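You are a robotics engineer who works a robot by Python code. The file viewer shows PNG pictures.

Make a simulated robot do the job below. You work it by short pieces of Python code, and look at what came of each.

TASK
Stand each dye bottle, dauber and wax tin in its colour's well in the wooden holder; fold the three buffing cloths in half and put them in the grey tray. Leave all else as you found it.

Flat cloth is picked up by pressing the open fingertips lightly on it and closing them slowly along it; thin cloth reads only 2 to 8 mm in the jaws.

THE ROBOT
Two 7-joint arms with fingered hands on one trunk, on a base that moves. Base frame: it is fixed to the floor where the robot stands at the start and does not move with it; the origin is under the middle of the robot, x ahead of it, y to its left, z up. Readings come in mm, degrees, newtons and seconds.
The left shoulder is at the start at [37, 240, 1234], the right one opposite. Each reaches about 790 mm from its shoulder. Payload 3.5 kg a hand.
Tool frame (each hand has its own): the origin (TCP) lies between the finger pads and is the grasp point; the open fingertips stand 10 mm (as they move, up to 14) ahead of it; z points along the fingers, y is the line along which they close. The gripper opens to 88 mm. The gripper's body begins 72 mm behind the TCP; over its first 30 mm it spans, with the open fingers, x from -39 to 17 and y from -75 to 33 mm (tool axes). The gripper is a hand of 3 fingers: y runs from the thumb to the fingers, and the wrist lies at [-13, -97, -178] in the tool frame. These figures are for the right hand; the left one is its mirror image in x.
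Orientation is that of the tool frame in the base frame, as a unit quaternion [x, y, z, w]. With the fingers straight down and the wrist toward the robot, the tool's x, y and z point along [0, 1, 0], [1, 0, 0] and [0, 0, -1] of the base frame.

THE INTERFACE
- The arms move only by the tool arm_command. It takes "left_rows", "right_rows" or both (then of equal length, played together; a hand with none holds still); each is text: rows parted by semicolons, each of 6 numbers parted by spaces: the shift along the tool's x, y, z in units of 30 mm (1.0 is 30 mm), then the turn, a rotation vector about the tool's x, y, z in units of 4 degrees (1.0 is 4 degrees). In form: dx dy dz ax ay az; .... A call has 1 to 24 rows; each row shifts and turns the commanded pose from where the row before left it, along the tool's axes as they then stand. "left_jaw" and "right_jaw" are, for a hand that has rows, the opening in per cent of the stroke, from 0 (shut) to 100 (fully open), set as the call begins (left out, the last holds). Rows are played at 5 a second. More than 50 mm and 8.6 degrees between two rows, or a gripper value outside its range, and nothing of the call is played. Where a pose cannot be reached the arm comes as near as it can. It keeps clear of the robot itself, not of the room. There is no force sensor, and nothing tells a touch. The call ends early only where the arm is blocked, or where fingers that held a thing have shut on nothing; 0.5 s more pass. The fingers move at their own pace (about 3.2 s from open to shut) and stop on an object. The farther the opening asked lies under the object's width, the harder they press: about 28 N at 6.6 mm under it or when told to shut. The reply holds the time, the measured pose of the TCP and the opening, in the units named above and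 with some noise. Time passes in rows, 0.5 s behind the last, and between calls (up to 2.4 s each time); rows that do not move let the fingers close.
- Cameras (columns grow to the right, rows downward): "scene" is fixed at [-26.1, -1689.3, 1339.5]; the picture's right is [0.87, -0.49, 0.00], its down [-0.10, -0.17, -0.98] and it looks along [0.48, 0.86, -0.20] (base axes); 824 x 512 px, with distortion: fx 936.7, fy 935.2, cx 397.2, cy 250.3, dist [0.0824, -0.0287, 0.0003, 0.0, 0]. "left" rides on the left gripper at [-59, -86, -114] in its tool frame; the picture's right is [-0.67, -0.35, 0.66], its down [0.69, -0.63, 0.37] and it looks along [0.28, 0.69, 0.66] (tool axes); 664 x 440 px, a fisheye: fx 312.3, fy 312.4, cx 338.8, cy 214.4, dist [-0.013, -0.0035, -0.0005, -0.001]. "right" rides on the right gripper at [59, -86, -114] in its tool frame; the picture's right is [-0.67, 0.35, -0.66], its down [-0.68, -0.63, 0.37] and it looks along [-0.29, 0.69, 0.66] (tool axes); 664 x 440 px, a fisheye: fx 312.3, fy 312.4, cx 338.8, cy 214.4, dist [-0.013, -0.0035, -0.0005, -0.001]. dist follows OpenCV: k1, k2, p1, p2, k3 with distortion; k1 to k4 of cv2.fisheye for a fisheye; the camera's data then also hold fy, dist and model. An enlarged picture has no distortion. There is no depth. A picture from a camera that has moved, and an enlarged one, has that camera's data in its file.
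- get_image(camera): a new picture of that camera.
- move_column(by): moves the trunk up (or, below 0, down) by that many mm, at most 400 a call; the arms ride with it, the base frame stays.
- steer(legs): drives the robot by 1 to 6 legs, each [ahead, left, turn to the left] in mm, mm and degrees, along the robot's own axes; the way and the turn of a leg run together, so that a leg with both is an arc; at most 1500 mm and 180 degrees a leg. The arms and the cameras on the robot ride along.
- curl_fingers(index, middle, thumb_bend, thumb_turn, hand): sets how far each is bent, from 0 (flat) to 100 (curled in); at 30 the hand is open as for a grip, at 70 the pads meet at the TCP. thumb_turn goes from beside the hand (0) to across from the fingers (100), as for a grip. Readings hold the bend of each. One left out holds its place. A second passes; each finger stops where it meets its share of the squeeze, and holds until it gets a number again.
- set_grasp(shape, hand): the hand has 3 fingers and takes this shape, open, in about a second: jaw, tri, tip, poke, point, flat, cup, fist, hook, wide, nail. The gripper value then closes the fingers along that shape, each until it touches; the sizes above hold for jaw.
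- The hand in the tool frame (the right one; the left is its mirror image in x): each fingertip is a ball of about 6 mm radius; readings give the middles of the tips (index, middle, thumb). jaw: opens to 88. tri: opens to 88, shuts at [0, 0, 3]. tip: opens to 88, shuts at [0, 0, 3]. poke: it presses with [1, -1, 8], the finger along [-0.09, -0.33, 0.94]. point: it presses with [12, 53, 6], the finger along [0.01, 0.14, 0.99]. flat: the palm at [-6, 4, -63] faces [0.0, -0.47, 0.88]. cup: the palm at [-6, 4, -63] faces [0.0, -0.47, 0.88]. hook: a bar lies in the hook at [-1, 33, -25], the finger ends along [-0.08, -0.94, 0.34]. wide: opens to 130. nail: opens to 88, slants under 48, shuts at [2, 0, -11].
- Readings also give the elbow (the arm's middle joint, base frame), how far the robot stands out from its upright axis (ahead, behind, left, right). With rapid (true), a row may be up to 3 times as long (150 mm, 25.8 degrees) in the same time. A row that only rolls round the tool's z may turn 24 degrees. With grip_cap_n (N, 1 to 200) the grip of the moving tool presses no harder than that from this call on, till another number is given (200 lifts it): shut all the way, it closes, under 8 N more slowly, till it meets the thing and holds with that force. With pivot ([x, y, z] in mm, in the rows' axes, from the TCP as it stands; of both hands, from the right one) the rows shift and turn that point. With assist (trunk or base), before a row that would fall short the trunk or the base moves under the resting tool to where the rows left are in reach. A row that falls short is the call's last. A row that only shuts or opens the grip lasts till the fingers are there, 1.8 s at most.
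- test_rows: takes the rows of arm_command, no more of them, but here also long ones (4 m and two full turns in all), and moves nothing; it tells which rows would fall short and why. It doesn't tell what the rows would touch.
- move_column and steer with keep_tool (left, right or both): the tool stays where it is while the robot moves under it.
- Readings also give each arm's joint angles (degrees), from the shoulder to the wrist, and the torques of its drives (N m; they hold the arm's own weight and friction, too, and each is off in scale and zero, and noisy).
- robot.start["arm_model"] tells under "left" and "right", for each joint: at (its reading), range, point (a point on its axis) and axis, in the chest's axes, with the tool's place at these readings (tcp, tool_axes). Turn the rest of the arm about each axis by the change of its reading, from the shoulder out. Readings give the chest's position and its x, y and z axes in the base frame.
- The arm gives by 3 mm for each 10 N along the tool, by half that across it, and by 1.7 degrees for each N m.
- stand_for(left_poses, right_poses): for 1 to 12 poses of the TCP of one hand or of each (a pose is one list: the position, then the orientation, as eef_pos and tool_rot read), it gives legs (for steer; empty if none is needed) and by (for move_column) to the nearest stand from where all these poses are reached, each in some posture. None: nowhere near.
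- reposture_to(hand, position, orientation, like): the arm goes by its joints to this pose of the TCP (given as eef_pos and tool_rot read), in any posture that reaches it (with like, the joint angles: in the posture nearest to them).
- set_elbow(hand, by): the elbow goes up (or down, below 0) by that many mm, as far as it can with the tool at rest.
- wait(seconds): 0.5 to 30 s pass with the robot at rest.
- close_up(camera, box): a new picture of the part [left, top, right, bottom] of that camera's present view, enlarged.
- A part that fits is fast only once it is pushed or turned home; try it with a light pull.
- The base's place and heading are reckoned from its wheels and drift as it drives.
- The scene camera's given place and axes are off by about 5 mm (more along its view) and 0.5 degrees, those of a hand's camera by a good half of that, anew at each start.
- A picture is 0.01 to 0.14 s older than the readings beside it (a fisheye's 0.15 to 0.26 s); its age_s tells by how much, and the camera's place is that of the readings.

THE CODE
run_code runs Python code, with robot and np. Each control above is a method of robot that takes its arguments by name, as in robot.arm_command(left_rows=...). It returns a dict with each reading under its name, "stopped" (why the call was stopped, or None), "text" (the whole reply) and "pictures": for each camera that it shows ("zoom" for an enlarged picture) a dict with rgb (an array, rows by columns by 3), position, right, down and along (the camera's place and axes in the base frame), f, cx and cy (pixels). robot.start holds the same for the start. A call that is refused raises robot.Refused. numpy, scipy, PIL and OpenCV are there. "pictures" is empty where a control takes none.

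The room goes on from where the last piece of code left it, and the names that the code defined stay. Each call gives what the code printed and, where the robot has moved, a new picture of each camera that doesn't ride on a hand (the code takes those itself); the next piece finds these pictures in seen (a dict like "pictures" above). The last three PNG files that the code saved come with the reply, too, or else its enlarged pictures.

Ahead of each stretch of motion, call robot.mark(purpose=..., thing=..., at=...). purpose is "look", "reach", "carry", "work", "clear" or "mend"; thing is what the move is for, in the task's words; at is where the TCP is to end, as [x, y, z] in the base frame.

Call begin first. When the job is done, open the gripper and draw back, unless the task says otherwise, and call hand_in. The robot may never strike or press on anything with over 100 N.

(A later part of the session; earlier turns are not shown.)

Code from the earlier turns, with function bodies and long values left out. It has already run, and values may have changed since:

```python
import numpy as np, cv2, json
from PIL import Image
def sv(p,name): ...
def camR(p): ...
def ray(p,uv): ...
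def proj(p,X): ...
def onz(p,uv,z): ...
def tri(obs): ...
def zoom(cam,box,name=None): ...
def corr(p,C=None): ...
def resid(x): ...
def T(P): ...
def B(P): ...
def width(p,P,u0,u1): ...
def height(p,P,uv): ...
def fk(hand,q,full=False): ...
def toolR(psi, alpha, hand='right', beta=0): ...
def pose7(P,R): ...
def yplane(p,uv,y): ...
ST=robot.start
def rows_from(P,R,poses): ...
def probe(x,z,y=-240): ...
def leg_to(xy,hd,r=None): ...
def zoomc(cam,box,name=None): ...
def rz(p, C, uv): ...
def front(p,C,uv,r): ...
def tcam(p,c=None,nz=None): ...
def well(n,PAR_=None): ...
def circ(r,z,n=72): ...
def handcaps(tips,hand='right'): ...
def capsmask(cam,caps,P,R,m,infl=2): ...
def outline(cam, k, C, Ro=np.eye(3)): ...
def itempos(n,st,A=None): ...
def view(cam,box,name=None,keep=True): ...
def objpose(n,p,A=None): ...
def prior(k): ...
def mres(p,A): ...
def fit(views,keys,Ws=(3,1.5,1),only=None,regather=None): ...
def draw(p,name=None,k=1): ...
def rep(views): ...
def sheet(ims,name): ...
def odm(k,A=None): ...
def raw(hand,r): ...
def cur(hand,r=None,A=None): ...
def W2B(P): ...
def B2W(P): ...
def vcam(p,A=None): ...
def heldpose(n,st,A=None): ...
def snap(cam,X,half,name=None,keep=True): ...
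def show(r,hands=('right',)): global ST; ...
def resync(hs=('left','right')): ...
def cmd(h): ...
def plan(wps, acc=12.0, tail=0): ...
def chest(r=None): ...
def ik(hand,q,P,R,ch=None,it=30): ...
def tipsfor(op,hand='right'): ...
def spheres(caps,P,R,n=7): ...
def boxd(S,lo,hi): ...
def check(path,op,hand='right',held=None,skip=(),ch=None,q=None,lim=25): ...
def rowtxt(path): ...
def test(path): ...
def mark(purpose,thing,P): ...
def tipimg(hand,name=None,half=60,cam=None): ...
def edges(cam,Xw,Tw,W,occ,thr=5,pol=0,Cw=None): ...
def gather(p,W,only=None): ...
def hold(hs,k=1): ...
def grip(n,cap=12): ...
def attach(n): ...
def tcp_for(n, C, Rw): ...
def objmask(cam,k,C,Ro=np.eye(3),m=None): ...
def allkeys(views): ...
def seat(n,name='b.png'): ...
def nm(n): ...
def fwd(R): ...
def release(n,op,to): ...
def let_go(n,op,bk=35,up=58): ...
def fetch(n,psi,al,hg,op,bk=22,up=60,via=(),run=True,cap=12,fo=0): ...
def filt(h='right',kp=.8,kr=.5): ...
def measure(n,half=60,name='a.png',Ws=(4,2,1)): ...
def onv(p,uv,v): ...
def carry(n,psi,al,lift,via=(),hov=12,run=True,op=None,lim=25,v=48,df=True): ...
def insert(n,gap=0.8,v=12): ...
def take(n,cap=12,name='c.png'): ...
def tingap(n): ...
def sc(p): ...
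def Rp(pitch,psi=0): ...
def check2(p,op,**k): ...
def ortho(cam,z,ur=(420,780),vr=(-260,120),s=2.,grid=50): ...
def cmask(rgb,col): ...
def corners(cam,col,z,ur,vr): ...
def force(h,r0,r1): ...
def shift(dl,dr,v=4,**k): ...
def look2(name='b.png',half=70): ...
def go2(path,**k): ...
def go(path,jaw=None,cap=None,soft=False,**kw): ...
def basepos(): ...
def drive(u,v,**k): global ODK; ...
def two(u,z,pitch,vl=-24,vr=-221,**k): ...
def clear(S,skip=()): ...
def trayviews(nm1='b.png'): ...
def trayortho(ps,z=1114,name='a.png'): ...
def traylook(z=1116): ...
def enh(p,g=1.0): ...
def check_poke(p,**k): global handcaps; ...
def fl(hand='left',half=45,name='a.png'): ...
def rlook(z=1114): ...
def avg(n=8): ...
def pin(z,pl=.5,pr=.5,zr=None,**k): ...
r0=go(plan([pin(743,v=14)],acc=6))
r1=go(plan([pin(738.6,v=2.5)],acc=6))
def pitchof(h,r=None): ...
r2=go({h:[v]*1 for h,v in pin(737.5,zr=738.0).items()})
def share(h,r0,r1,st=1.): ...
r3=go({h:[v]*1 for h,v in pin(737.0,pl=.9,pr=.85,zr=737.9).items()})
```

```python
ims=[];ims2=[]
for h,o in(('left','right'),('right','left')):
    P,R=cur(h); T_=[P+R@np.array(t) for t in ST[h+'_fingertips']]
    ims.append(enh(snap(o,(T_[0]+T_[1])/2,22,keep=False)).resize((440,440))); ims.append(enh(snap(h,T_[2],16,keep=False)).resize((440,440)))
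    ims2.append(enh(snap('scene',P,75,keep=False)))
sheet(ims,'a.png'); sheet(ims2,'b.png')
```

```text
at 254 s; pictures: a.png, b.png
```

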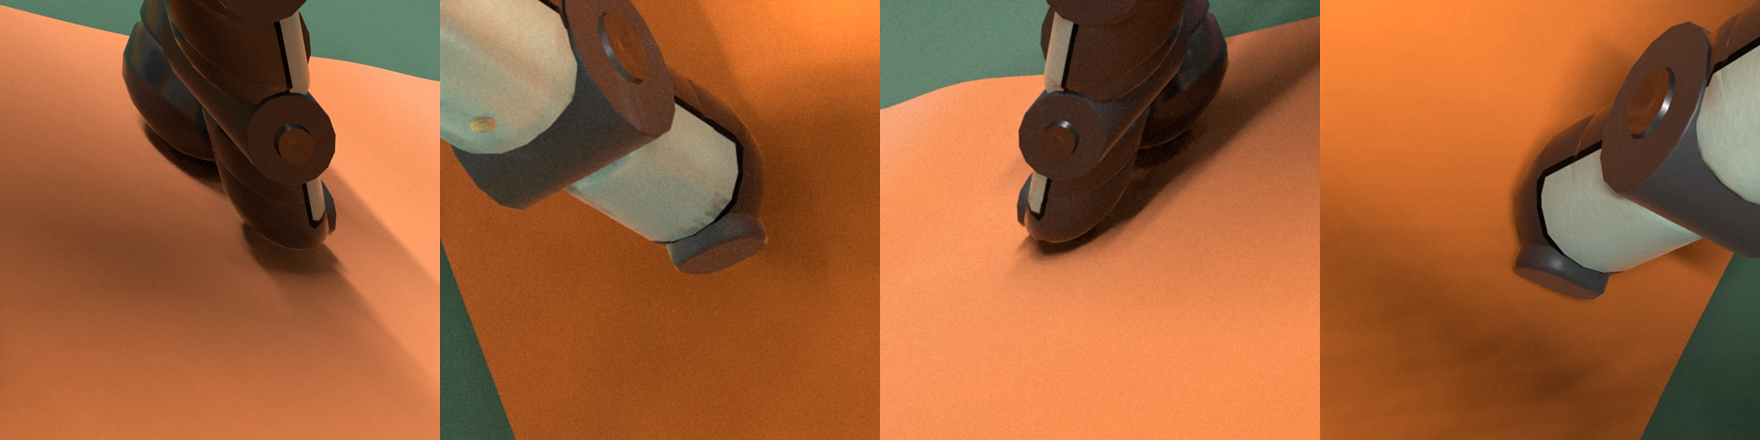

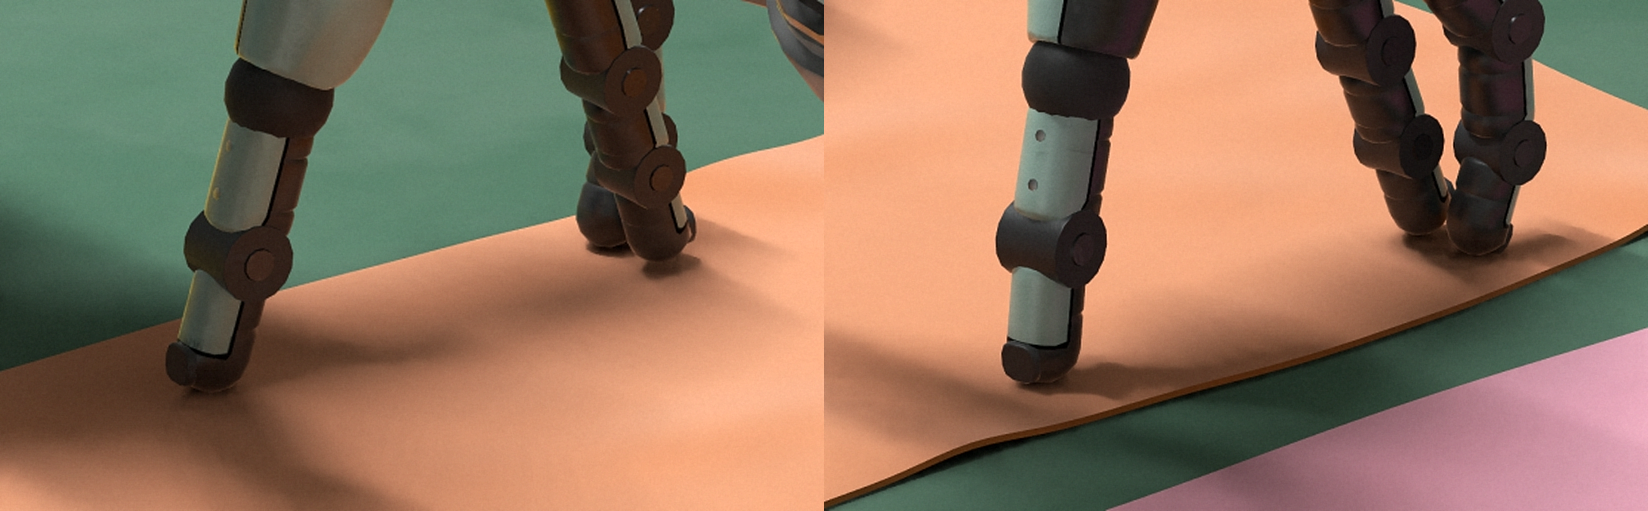

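```python
mark('reach','orange buffing cloth',[587,-250,739])
r4=go(hold(('left','right'),14),jaw=0,cap=25,soft=True)
for h in('left','right'): print(h,'F',force(h,r0,r4).round(1),'pitch %.2f'%pitchof(h))
s=snap('scene',[585,-345,731],190,keep=False); im,cs,Pq=corners(vcam(s),'O',731.5,(420,760),(-520,-170)); print(cs); ims=[im]
for h in('left','right'):
    b=view(h,None,keep=False); ims.append(ortho(vcam(b),731.5,(420,760),(-520,-170),s=1.5)[0])
sheet(ims,'a.png'); Image.fromarray(s['rgb']).save('b.png'); look2('c.png',60)
```

```text
t 259.3 stopped stopped in row 11 (right hand): the held thing left the tool; the commanded pose is now the measured one chest [ 210.35 -123.1  1233.4 ] bow 3.4 trunk [-309.0, 146.0]
  left P [ 589.1  -250.24  741.6 ] open 0.0 elbow [ 471.   27. 1037.] q [54.8, -5.3, -93.1, 65.5, 38.6, -88.3, 129.2]
  right P [ 584.55 -448.32  740.5 ] open 0.0 elbow [ 249. -584. 1027.] q [-2.4, 50.3, -31.4, 104.8, 23.3, -50.3, 62.4]
   err [ 1.6  -0.74  4.6 ] [0.21 0.05 0.08] [[-5.3, -3.0, 1.9], [9.0, 1.5, 0.2], [-0.1, -12.7, 2.4]]
   err [ 0.55 -0.32  2.6 ] [-0.08  0.21  0.31] [[4.3, -3.8, 1.9], [-8.4, 5.3, 2.1], [-1.9, 2.3, 0.2]]
!! stopped in row 11 (right hand): the held thing left the tool; the commanded pose is now the measured one
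left F [ 1.1 -2.2  2.8] pitch 0.85
right F [0.6 0.7 1.4] pitch 0.64
{'fl': array([ 672.5, -230. ]), 'fr': array([ 679., -471.]), 'nr': array([ 468. , -456.5]), 'nl': array([ 503.5, -212.5])}
at 264 s; pictures: scene, a.png, b.png, c.png
```

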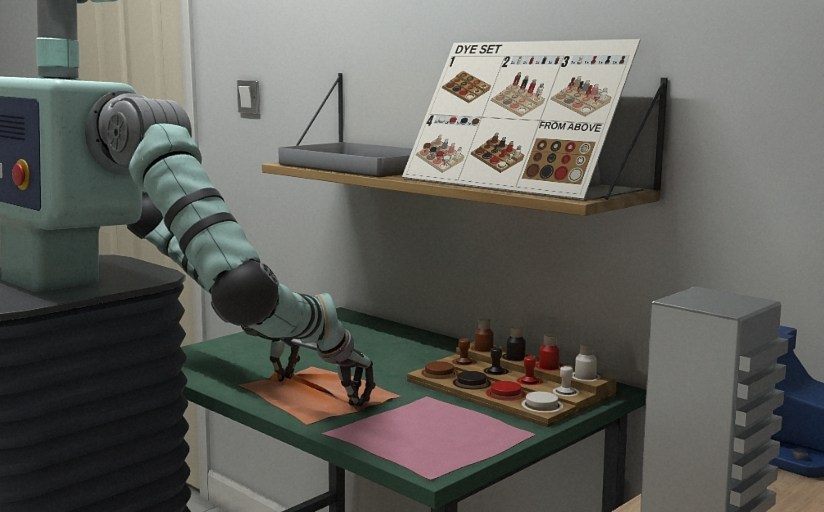

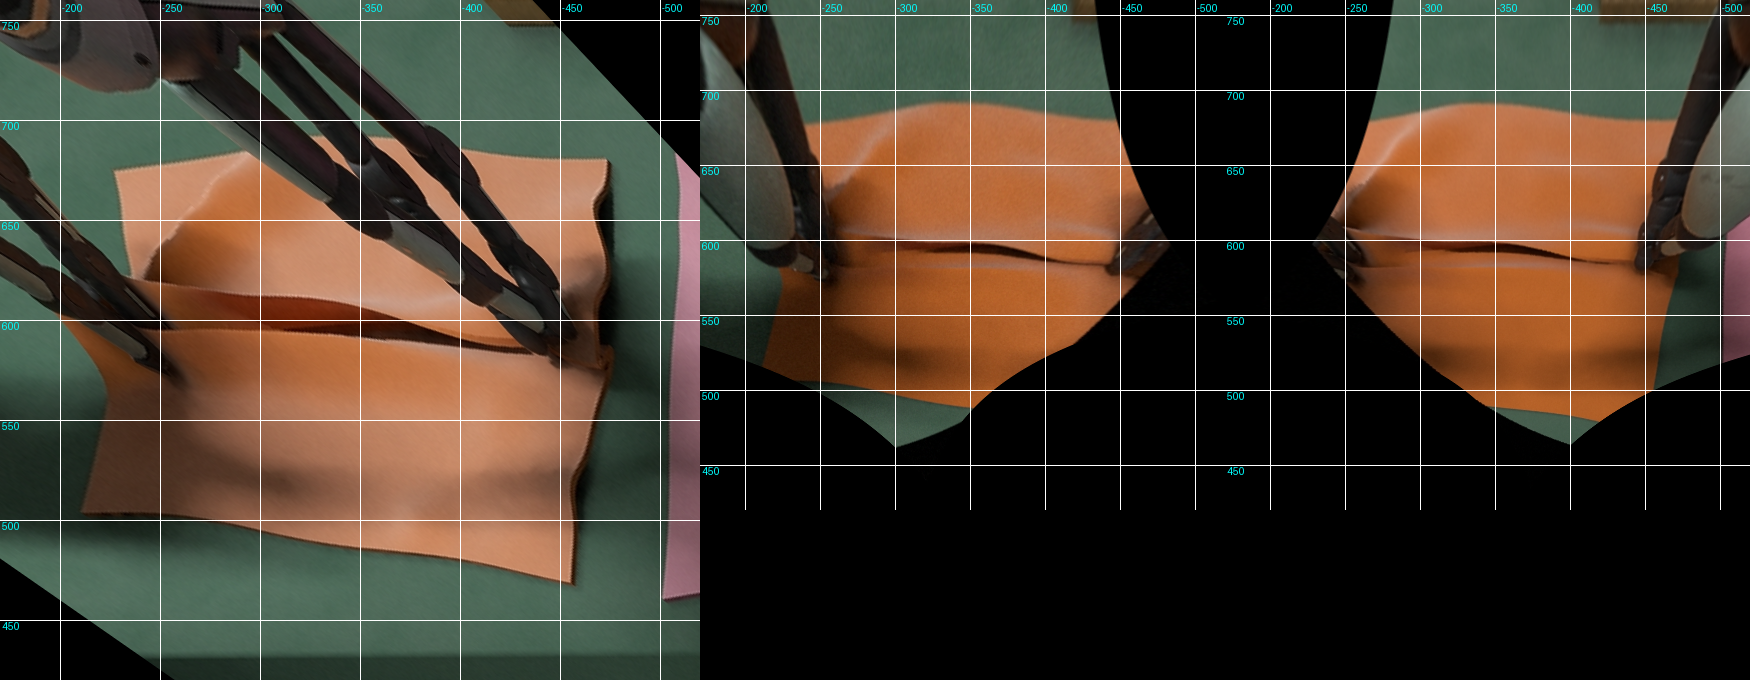

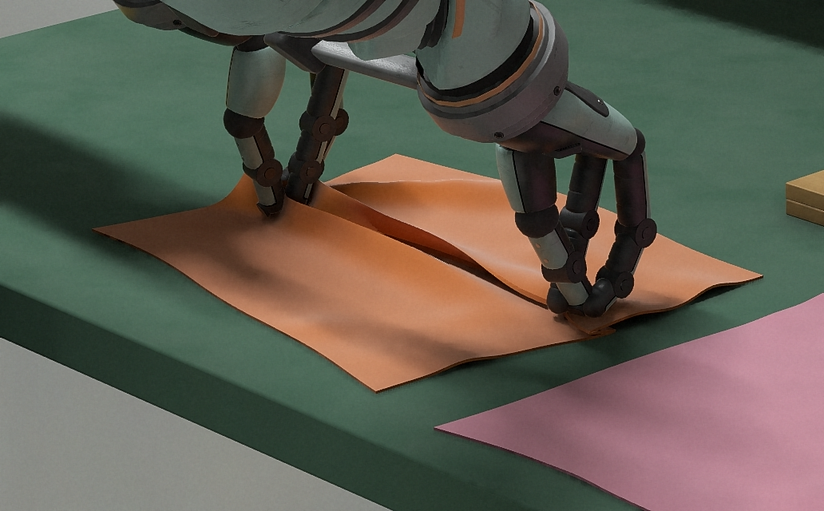

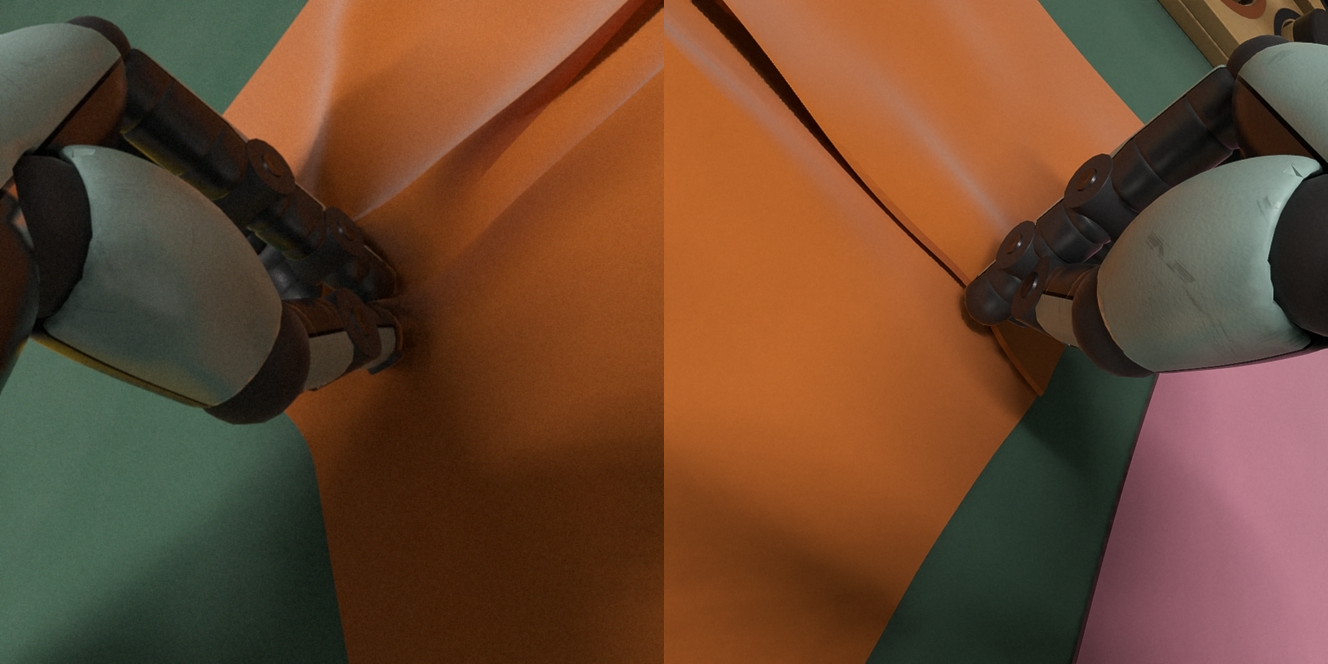

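```python
print(r4['text'][-900:])
ims=[];ims2=[]
for h,o in(('left','right'),('right','left')):
    P,R=cur(h)
    ims.append(enh(snap(o,P+[0,0,0],50,keep=False)))
    ims2.append(enh(snap('scene',P,60,keep=False)))
sheet(ims,'a.png'); sheet(ims2,'b.png')
sheet([enh(snap(h,cur(h)[0]+[0,0,-5],28,keep=False)) for h in('left','right')],'c.png')
```

```text
.0, 1037.0]
right_eef_pos: [689.8, -263.2, 740.5]
right_tool_rot: [0.605, 0.797, 0.004, 0.004]
right_opening: 0.0
right_shape: jaw
right_bend: [72.0, 71.0, 70.0, 100.0]
right_fingertips: [[4.3, -3.8, 1.9], [-8.4, 5.3, 2.1], [-1.9, 2.3, 0.2]]
right_joint angles: [-2.4, 50.3, -31.4, 104.8, 23.3, -50.3, 62.4]
right_joint torques: [3.03, 7.7, 3.1, 3.25, -0.27, 0.03, -0.02]
right_elbow: [406.0, -487.0, 1027.0]
left joints allow a turn about the tool's z of: [120.0, -20.0]
right joints allow a turn about the tool's z of: [110.0, -40.0]
trunk travel left (down, up): [-309.0, 146.0]
robot x, y, heading: [247.6, -49.9, 16.3]
stands out: [410.0, 260.0, 310.0, 540.0]
chest position: [239.4, -56.0, 1233.4]
chest axes: [[0.9584, 0.2793, -0.059], [-0.2796, 0.9601, 0.0017], [0.0571, 0.0149, 0.9983]]
stopped in row 11 (right hand): the held thing left the tool; the commanded pose is now the measured one
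at 264 s; pictures: a.png, b.png, c.png
```

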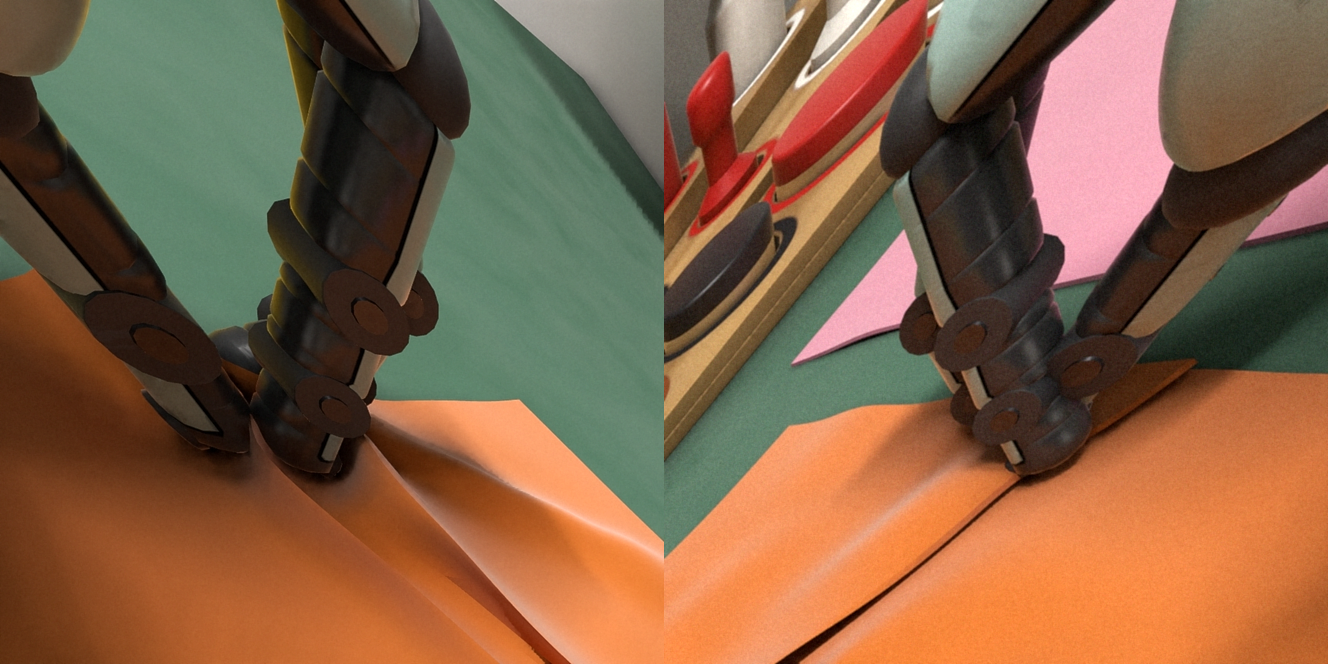

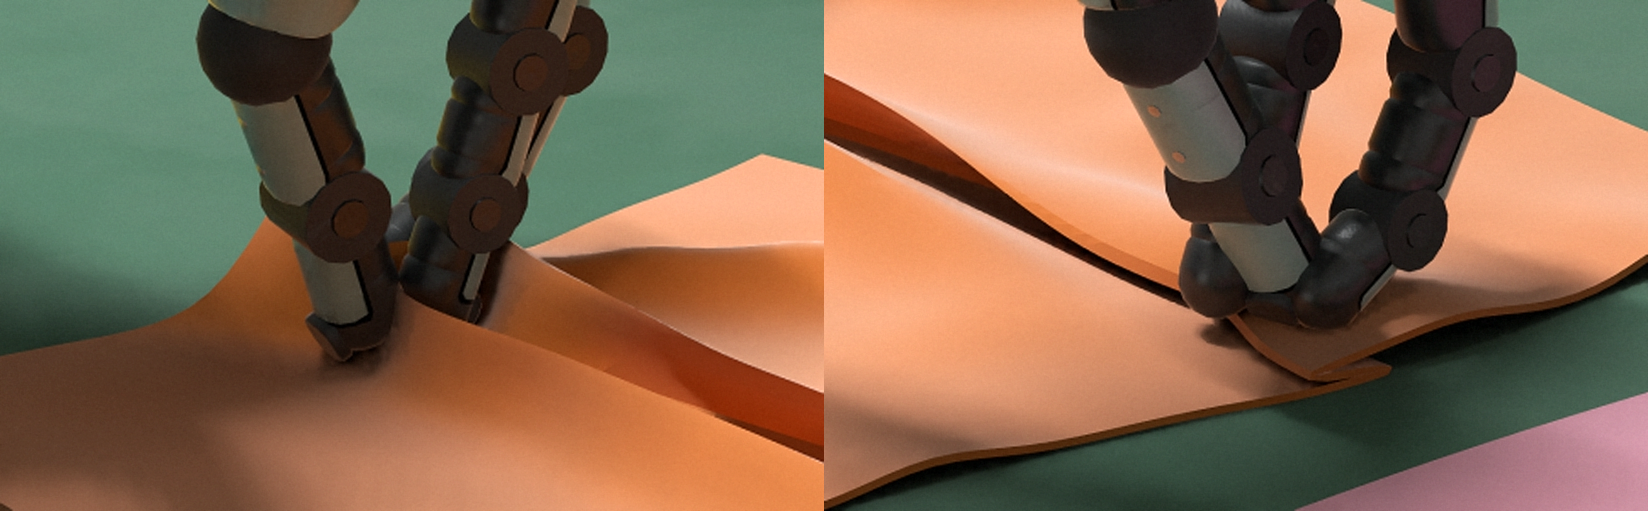

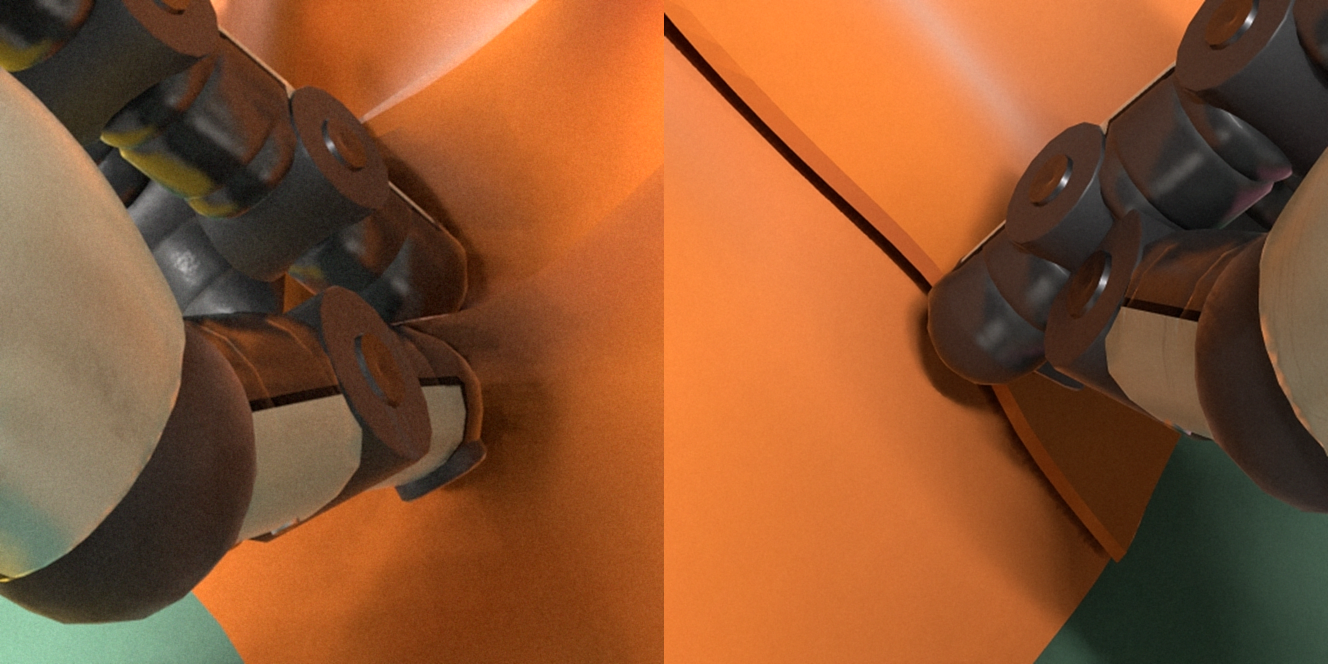

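```python
P=cur('right')[0]; sc=snap('scene',P,60,keep=False); rc=snap('right',P+[0,0,-5],28,keep=False)
print('top fold',tri([(vcam(sc),(1312-824,378)),(vcam(rc),(1122-664,558))]))
print('under fold',[onz(vcam(sc),(1390-824,372),z) for z in(731.5,733)])
s=snap('scene',[585,-345,731],190,keep=False); c=vcam(s)
for n,uv in dict(nr=(378,391),fr=(763,276),nl=(94,230),fl=(395,155),under=(613,334),top=(588,336)).items(): print(n,onz(c,uv,731.5))
e=snap('scene',[575,-468,733],125,keep=False); e2=snap('scene',[590,-470,733],35,keep=False); sheet([enh(e),enh(e2)],'a.png')
e=snap('scene',[590,-235,740],110,keep=False); sheet([enh(e),enh(snap('left',[600,-300,735],90,keep=False))],'b.png')
```

```text
top fold (array([ 575.58, -471.34,  732.2 ]), [0.1, 0.1])
under fold [array([ 586.12, -476.18,  731.5 ]), array([ 583.45, -478.99,  733.  ])]
nr [ 469.74 -455.72  731.5 ]
fr [ 680.02 -474.01  731.5 ]
nl [ 503.55 -212.77  731.5 ]
fl [ 673.08 -228.41  731.5 ]
under [ 583.17 -477.85  731.5 ]
top [ 573.93 -471.96  731.5 ]
at 264 s; pictures: a.png, b.png
```

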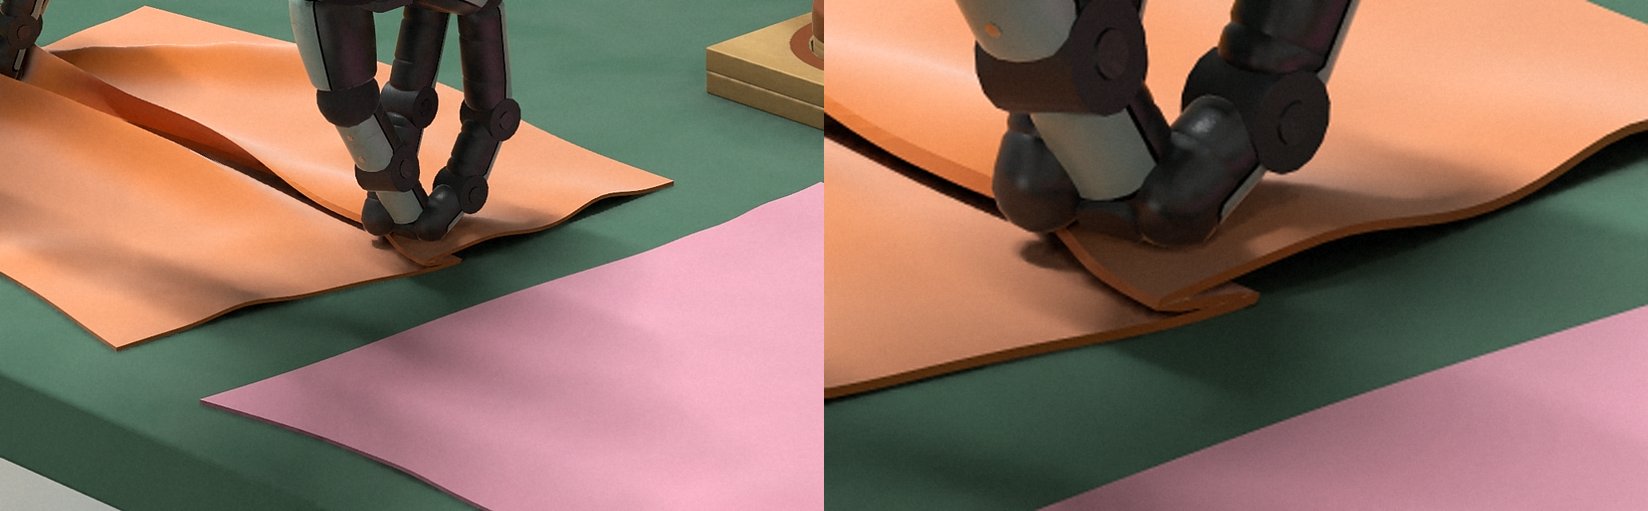

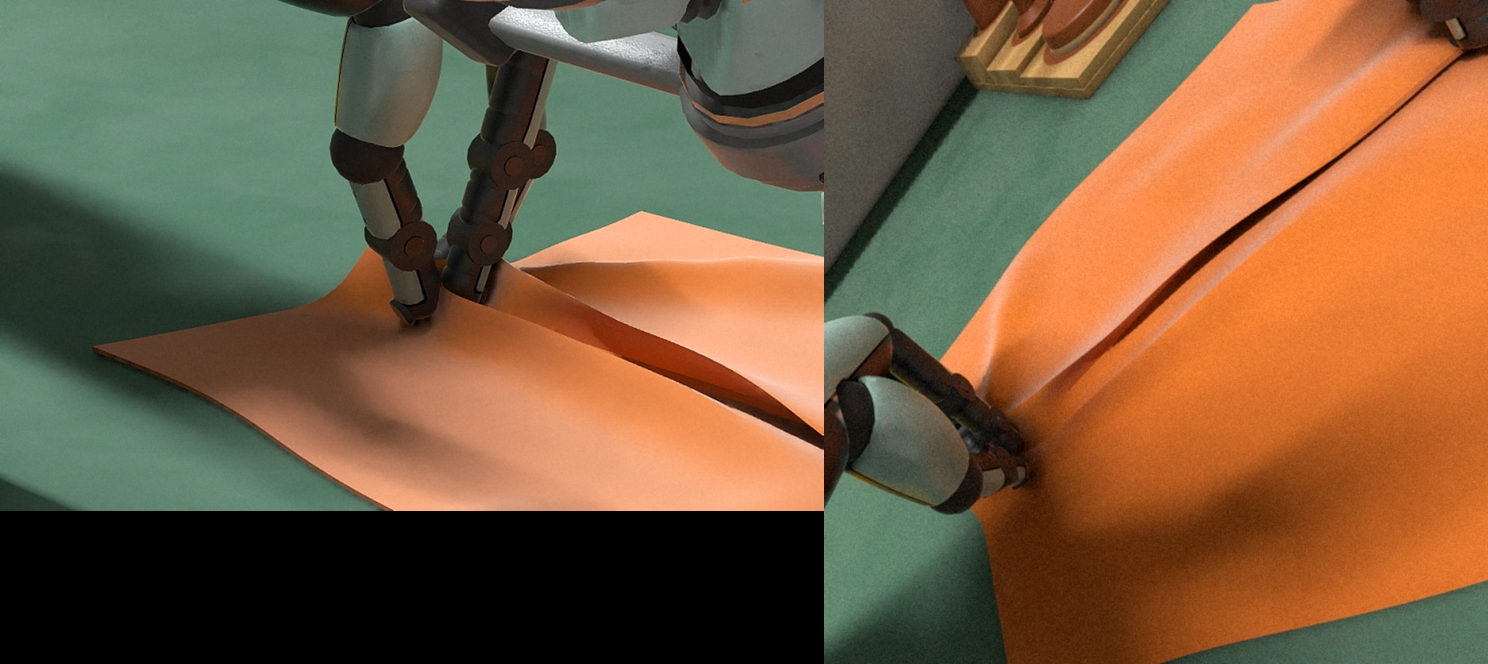

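```python
mark('mend','orange buffing cloth',[587,-250,739])
w=pin(738.2,pl=1.0,pr=1.0,zr=738.4); w['left']=(w['left'][0]+[1.5,-.5,0],w['left'][1])
r5=go({h:[v]*14 for h,v in w.items()},jaw=84,soft=True)
def clook(col='O',X=[585,-345,731],ur=(420,760),vr=(-520,-170)):
    s=snap('scene',X,190,keep=False); im,cs,Pq=corners(vcam(s),col,731.5,ur,vr); print(cs); ims=[im]
    for h in('left','right'):
        b=view(h,None,keep=False); ims.append(ortho(vcam(b),731.5,ur,vr,s=1.5)[0])
    sheet(ims,'a.png'); Image.fromarray(s['rgb']).save('b.png'); return s
clook(); look2('c.png',75)
```

```text
t 266.7 stopped None chest [ 209.44 -122.32 1233.5 ] bow 3.3 trunk [-309.0, 146.0]
  left P [ 588.99 -249.9   740.1 ] open 78.9 elbow [ 471.   27. 1036.] q [54.6, -5.3, -93.2, 65.1, 38.2, -87.4, 129.1]
  right P [ 583.61 -447.63  739.5 ] open 77.5 elbow [ 248. -582. 1026.] q [-2.7, 49.9, -31.1, 104.6, 22.5, -49.9, 62.6]
   err [-0.01  0.1   1.9 ] [-0.29  0.06  0.07] [[-4.5, 44.8, 3.9], [8.8, 42.5, 3.3], [0.3, -45.1, 3.1]]
   err [-0.39  0.37  1.1 ] [ 0.03  0.01 -0.01] [[4.6, 42.5, 3.1], [-8.5, 44.2, 3.1], [0.5, -48.7, 2.6]]
{'fl': array([ 673. , -214.5]), 'fr': array([ 667.5, -477.5]), 'nr': array([ 456.5, -449.5]), 'nl': array([ 498. , -214.5])}
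at 267 s; pictures: scene, a.png, b.png, c.png
```

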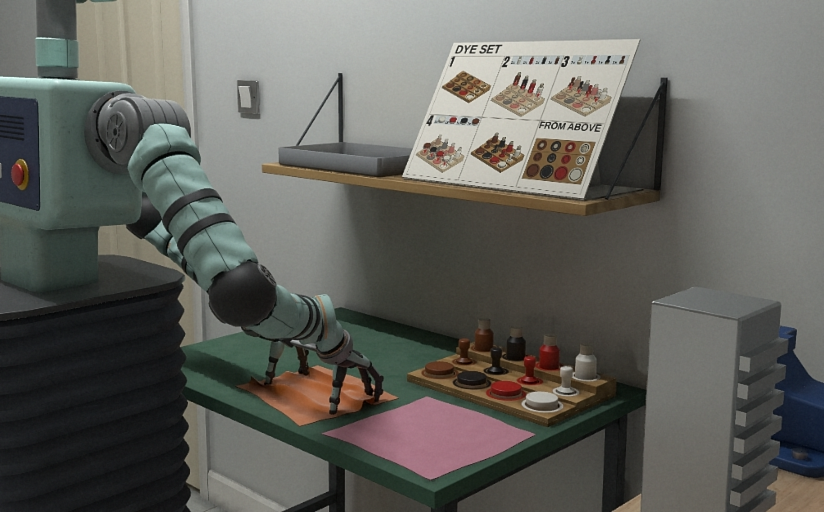

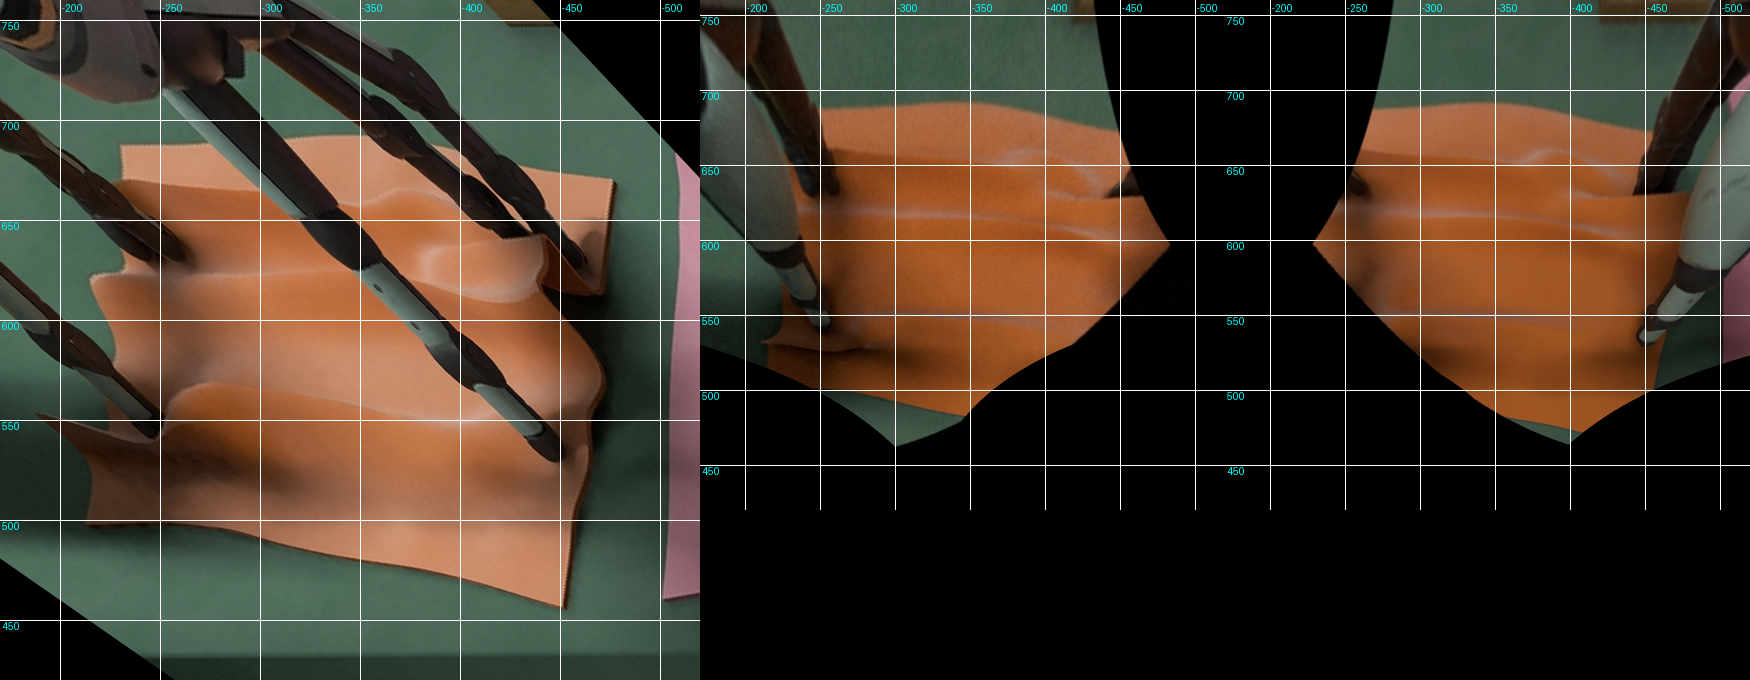

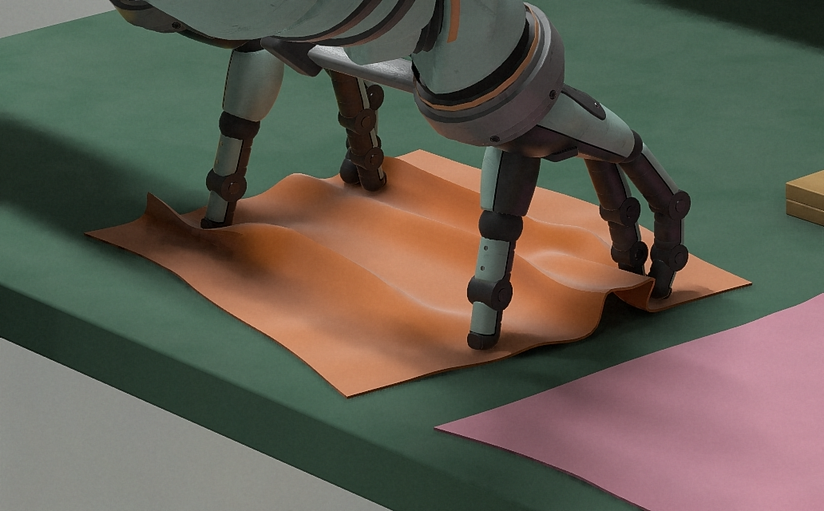

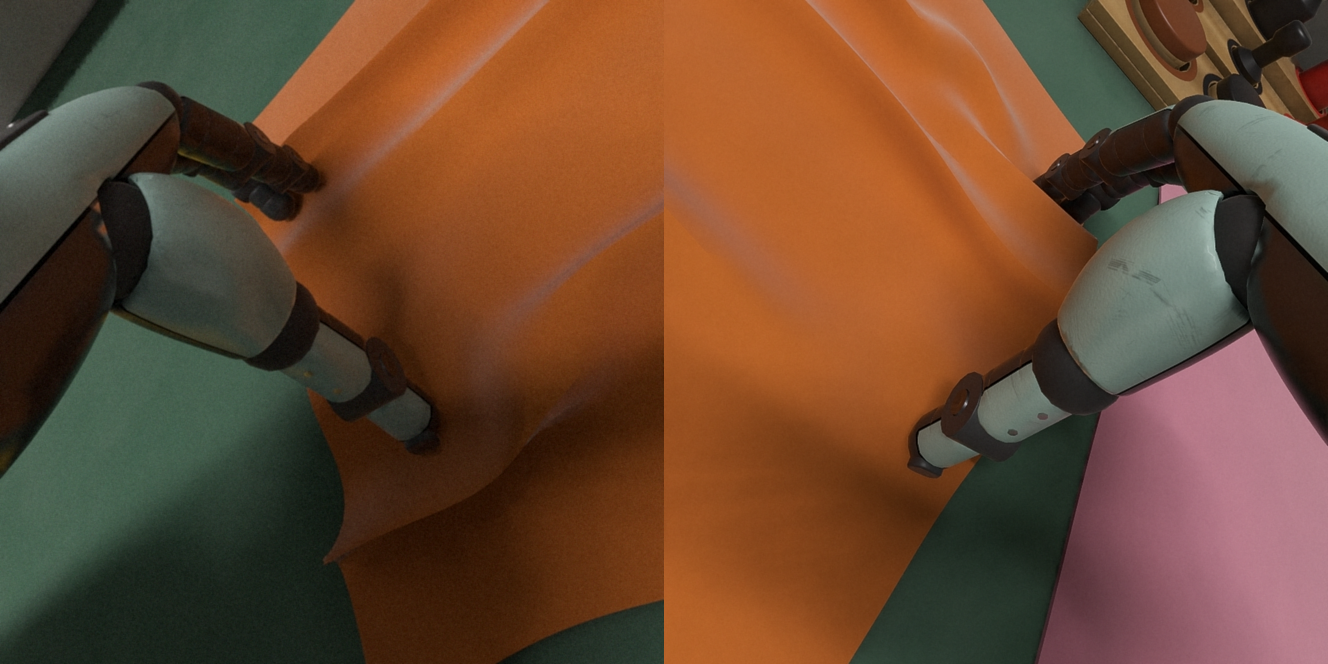

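```python
def tipto(h,X,pitch,psi=0,tip=None):
    R=Rp(pitch,psi); t=np.array(tip if tip is not None else [(9 if h=='left' else -9),47.7,3.4],float); return (np.array(X,float)-R@t,R)
def both(XL,XR,pitch,psi=0,**k): return dict(left=tipto('left',XL,pitch,psi),right=tipto('right',XR,pitch,psi),**k)
p=plan([dict(left=(np.array([591,-250,762.]),Rp(-1,-1)),right=(np.array([586,-448,764.]),Rp(-1,-1)),v=14,b=12),both([676,-243,756],[659,-462,758],-9,-1,v=20,b=10),both([677,-243,742],[660,-462,742],-9,-1,v=8)],acc=7)
check2(p,82,lim=40)
mark('mend','orange buffing cloth',p['left'][-1][0]); r0=go(p)
clook(); sheet([tipimg('left',half=70),tipimg('right',half=70)],'c.png')
```

```text
left rows 9 ik err 0.3 elbow z [1038, 1041, 1045, 1049, 1055, 1060, 1062, 1061, 1060] q [ 60.  -6. -86.  54.  51. -77. 111.]
   ['hand-table -0 @1']
right rows 9 ik err 0.3 elbow z [1027, 1032, 1037, 1039, 1042, 1044, 1044, 1041, 1039] q [ 10.  52. -35.  99.  44. -61.  58.]
   ['hand-table 0 @1']
TEST every row is in reach
t 269.6 stopped None chest [ 211.49 -123.13 1233.4 ] bow 3.4 trunk [-309.0, 146.0]
  left P [ 630.75 -249.6   752.1 ] open 79.5 elbow [ 488.   20. 1059.] q [59.8, -5.3, -86.5, 56.6, 50.1, -78.6, 112.8]
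  right P [ 614.   -452.03  752.1 ] open 80.2 elbow [ 303. -589. 1039.] q [8.7, 52.4, -34.3, 100.1, 43.7, -61.1, 58.6]
   err [ 0.48  1.58 -0.72] [-0.13 -0.3   0.29] [[-4.9, 47.5, 3.2], [8.8, 46.3, 2.9], [-0.5, -49.6, 2.5]]
   err [ 0.41  0.16 -0.72] [ 0.   -0.33 -0.13] [[4.8, 47.4, 3.1], [-9.3, 48.5, 3.0], [0.2, -47.3, 2.5]]
{'fl': array([ 672. , -202.5]), 'fr': array([ 670. , -476.5]), 'nr': array([ 456. , -452.5]), 'nl': array([ 499.5, -215. ])}
at 270 s; pictures: scene, a.png, b.png, c.png
```

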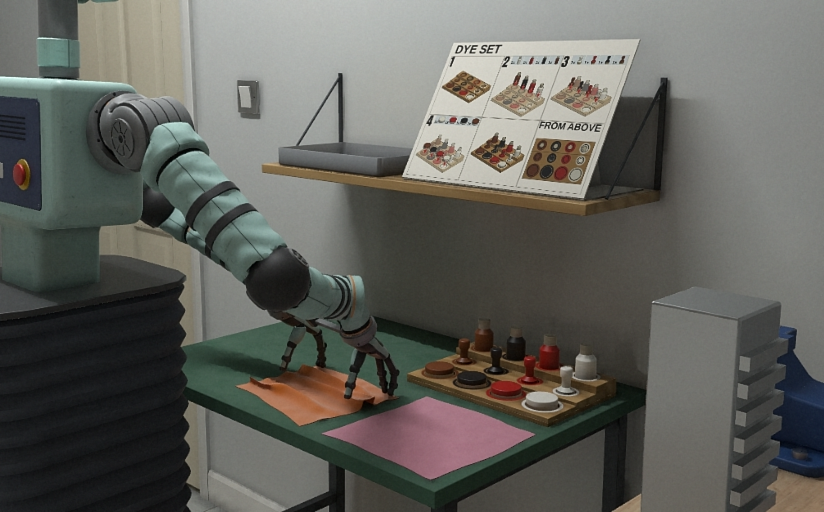

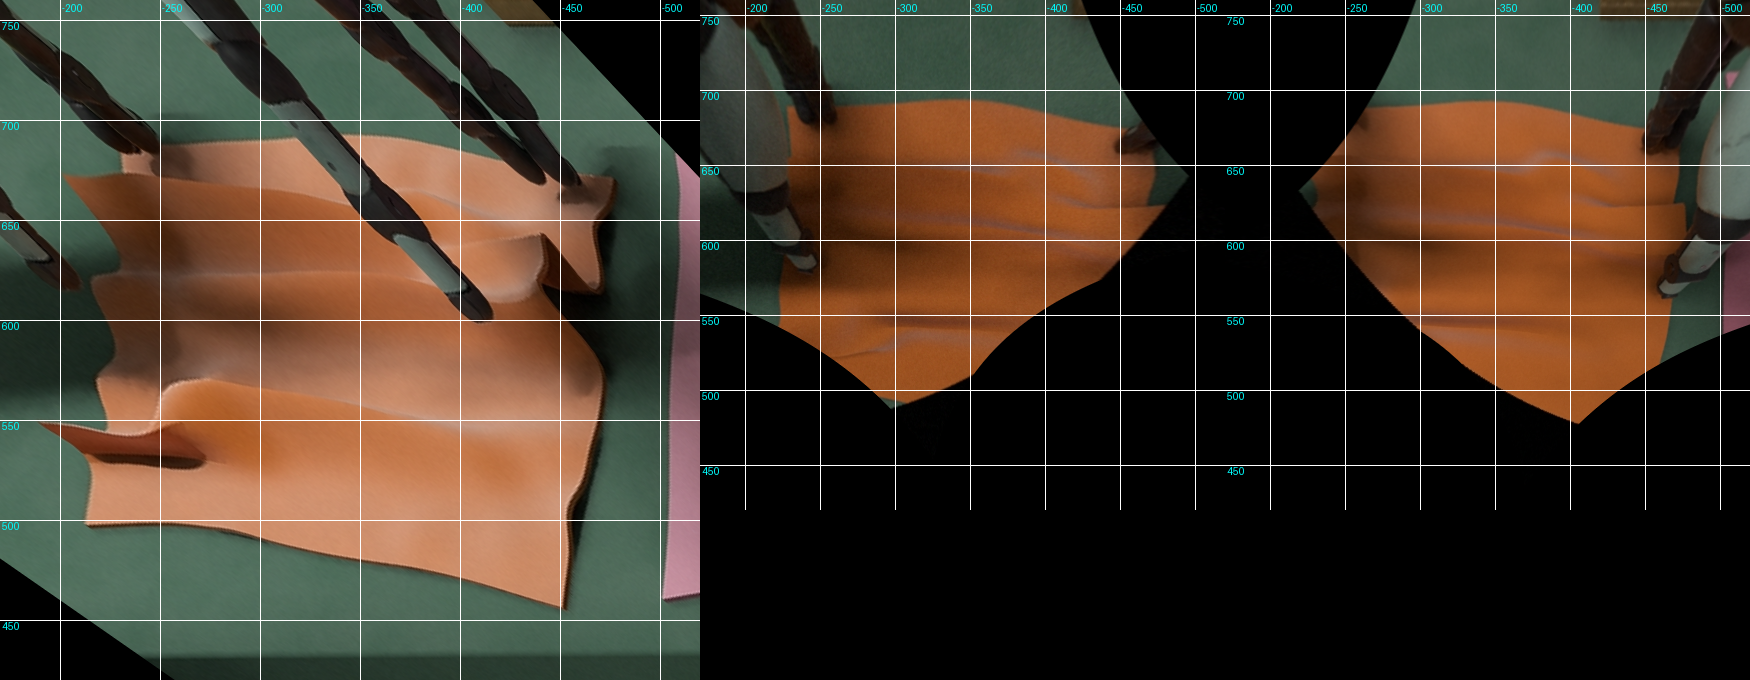

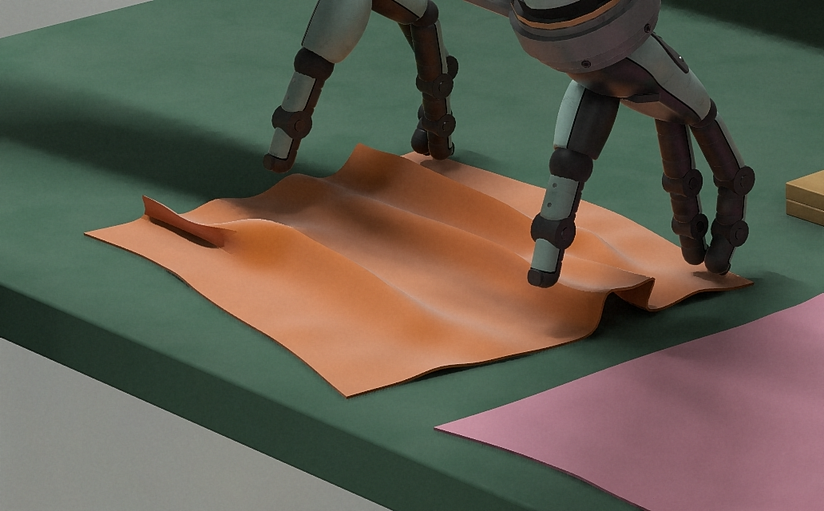

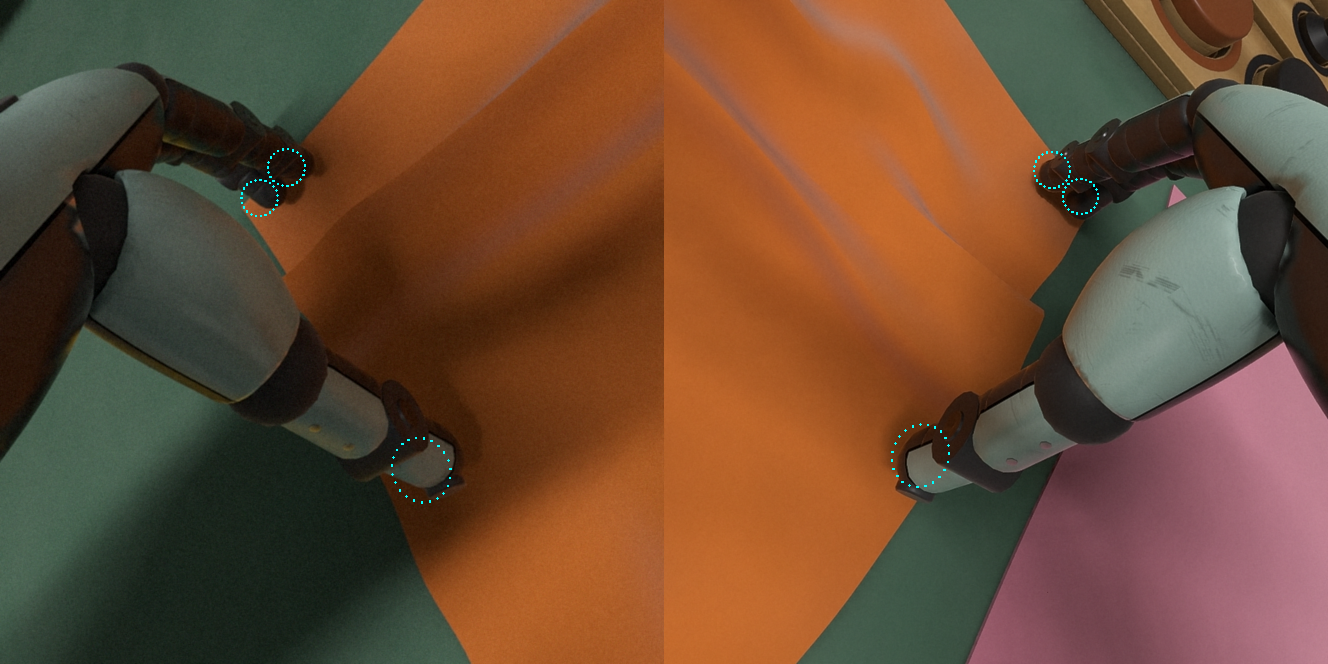

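```python
for h in('left','right'): filt(h,.5,.5)
mark('mend','orange buffing cloth',[697,-255,746])
p=plan([both([676,-243,735.8],[659,-461,735.8],-9,-1,v=4,ve=2),both([742,-249,735.8],[716,-468,735.8],-9,-1,v=9)],acc=4)
check2(p,82,lim=40)
r1=go(p,soft=True)
for h in('left','right'): print(h,force(h,r0,r1).round(1))
clook(ur=(440,780))
```

```text
left rows 11 ik err 3.0 elbow z [1058, 1057, 1059, 1061, 1063, 1066, 1069, 1072, 1076, 1081, 1086] q [ 65. -23. -83.  11.  56. -53.  83.]
   ['hand-table -1 @2']
right rows 11 ik err 0.2 elbow z [1035, 1034, 1034, 1034, 1033, 1033, 1033, 1033, 1033, 1033, 1033] q [ 19.  48. -37.  87.  49. -59.  51.]
   ['hand-table -1 @2', 'hand-holder 19 @11', 'hand-tin_brown 33 @11']
TEST left hand would fall short: row 10, 11 (row 10: the arm would meet the robot's body; short by 7.0 mm and 0.0 degrees; the last pose is in reach with the trunk moved by -100.0 mm; with assist the robot looks for a place from which the rows are in reach)
t 272.1 stopped None chest [ 209.64 -122.69 1233.4 ] bow 3.3 trunk [-309.0, 146.0]
  left P [ 683.7  -256.64  747.6 ] open 80.2 elbow [ 472.  -33. 1076.] q [63.5, -15.6, -83.5, 29.0, 51.9, -62.6, 94.3]
  right P [ 664.74 -457.69  747.4 ] open 80.5 elbow [ 344. -572. 1034.] q [17.3, 48.9, -36.0, 88.3, 48.0, -58.7, 52.1]
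   err [-11.57   0.55   0.98] [ 0.07 -0.42 -0.14] [[-4.9, 47.5, 3.2], [8.8, 48.7, 2.5], [-0.5, -48.0, 1.9]]
   err [-4.84  0.5   0.78] [ 0.   -0.33 -0.13] [[4.8, 47.4, 3.1], [-10.2, 50.2, 3.2], [0.2, -47.3, 2.5]]
!! chest axes: [[0.9584, 0.2793, -0.0583], [-0.2797, 0.9601, 0.0013], [0.0563, 0.0151, 0.9983]]
left [-5.2  2.   7.5]
right [-6.5 -0.8  4.6]
{'fl': array([ 732.5, -239.5]), 'fr': array([ 723., -471.]), 'nr': array([ 474., -460.]), 'nl': array([ 498.5, -214.5])}
at 272 s; pictures: scene, a.png, b.png
```

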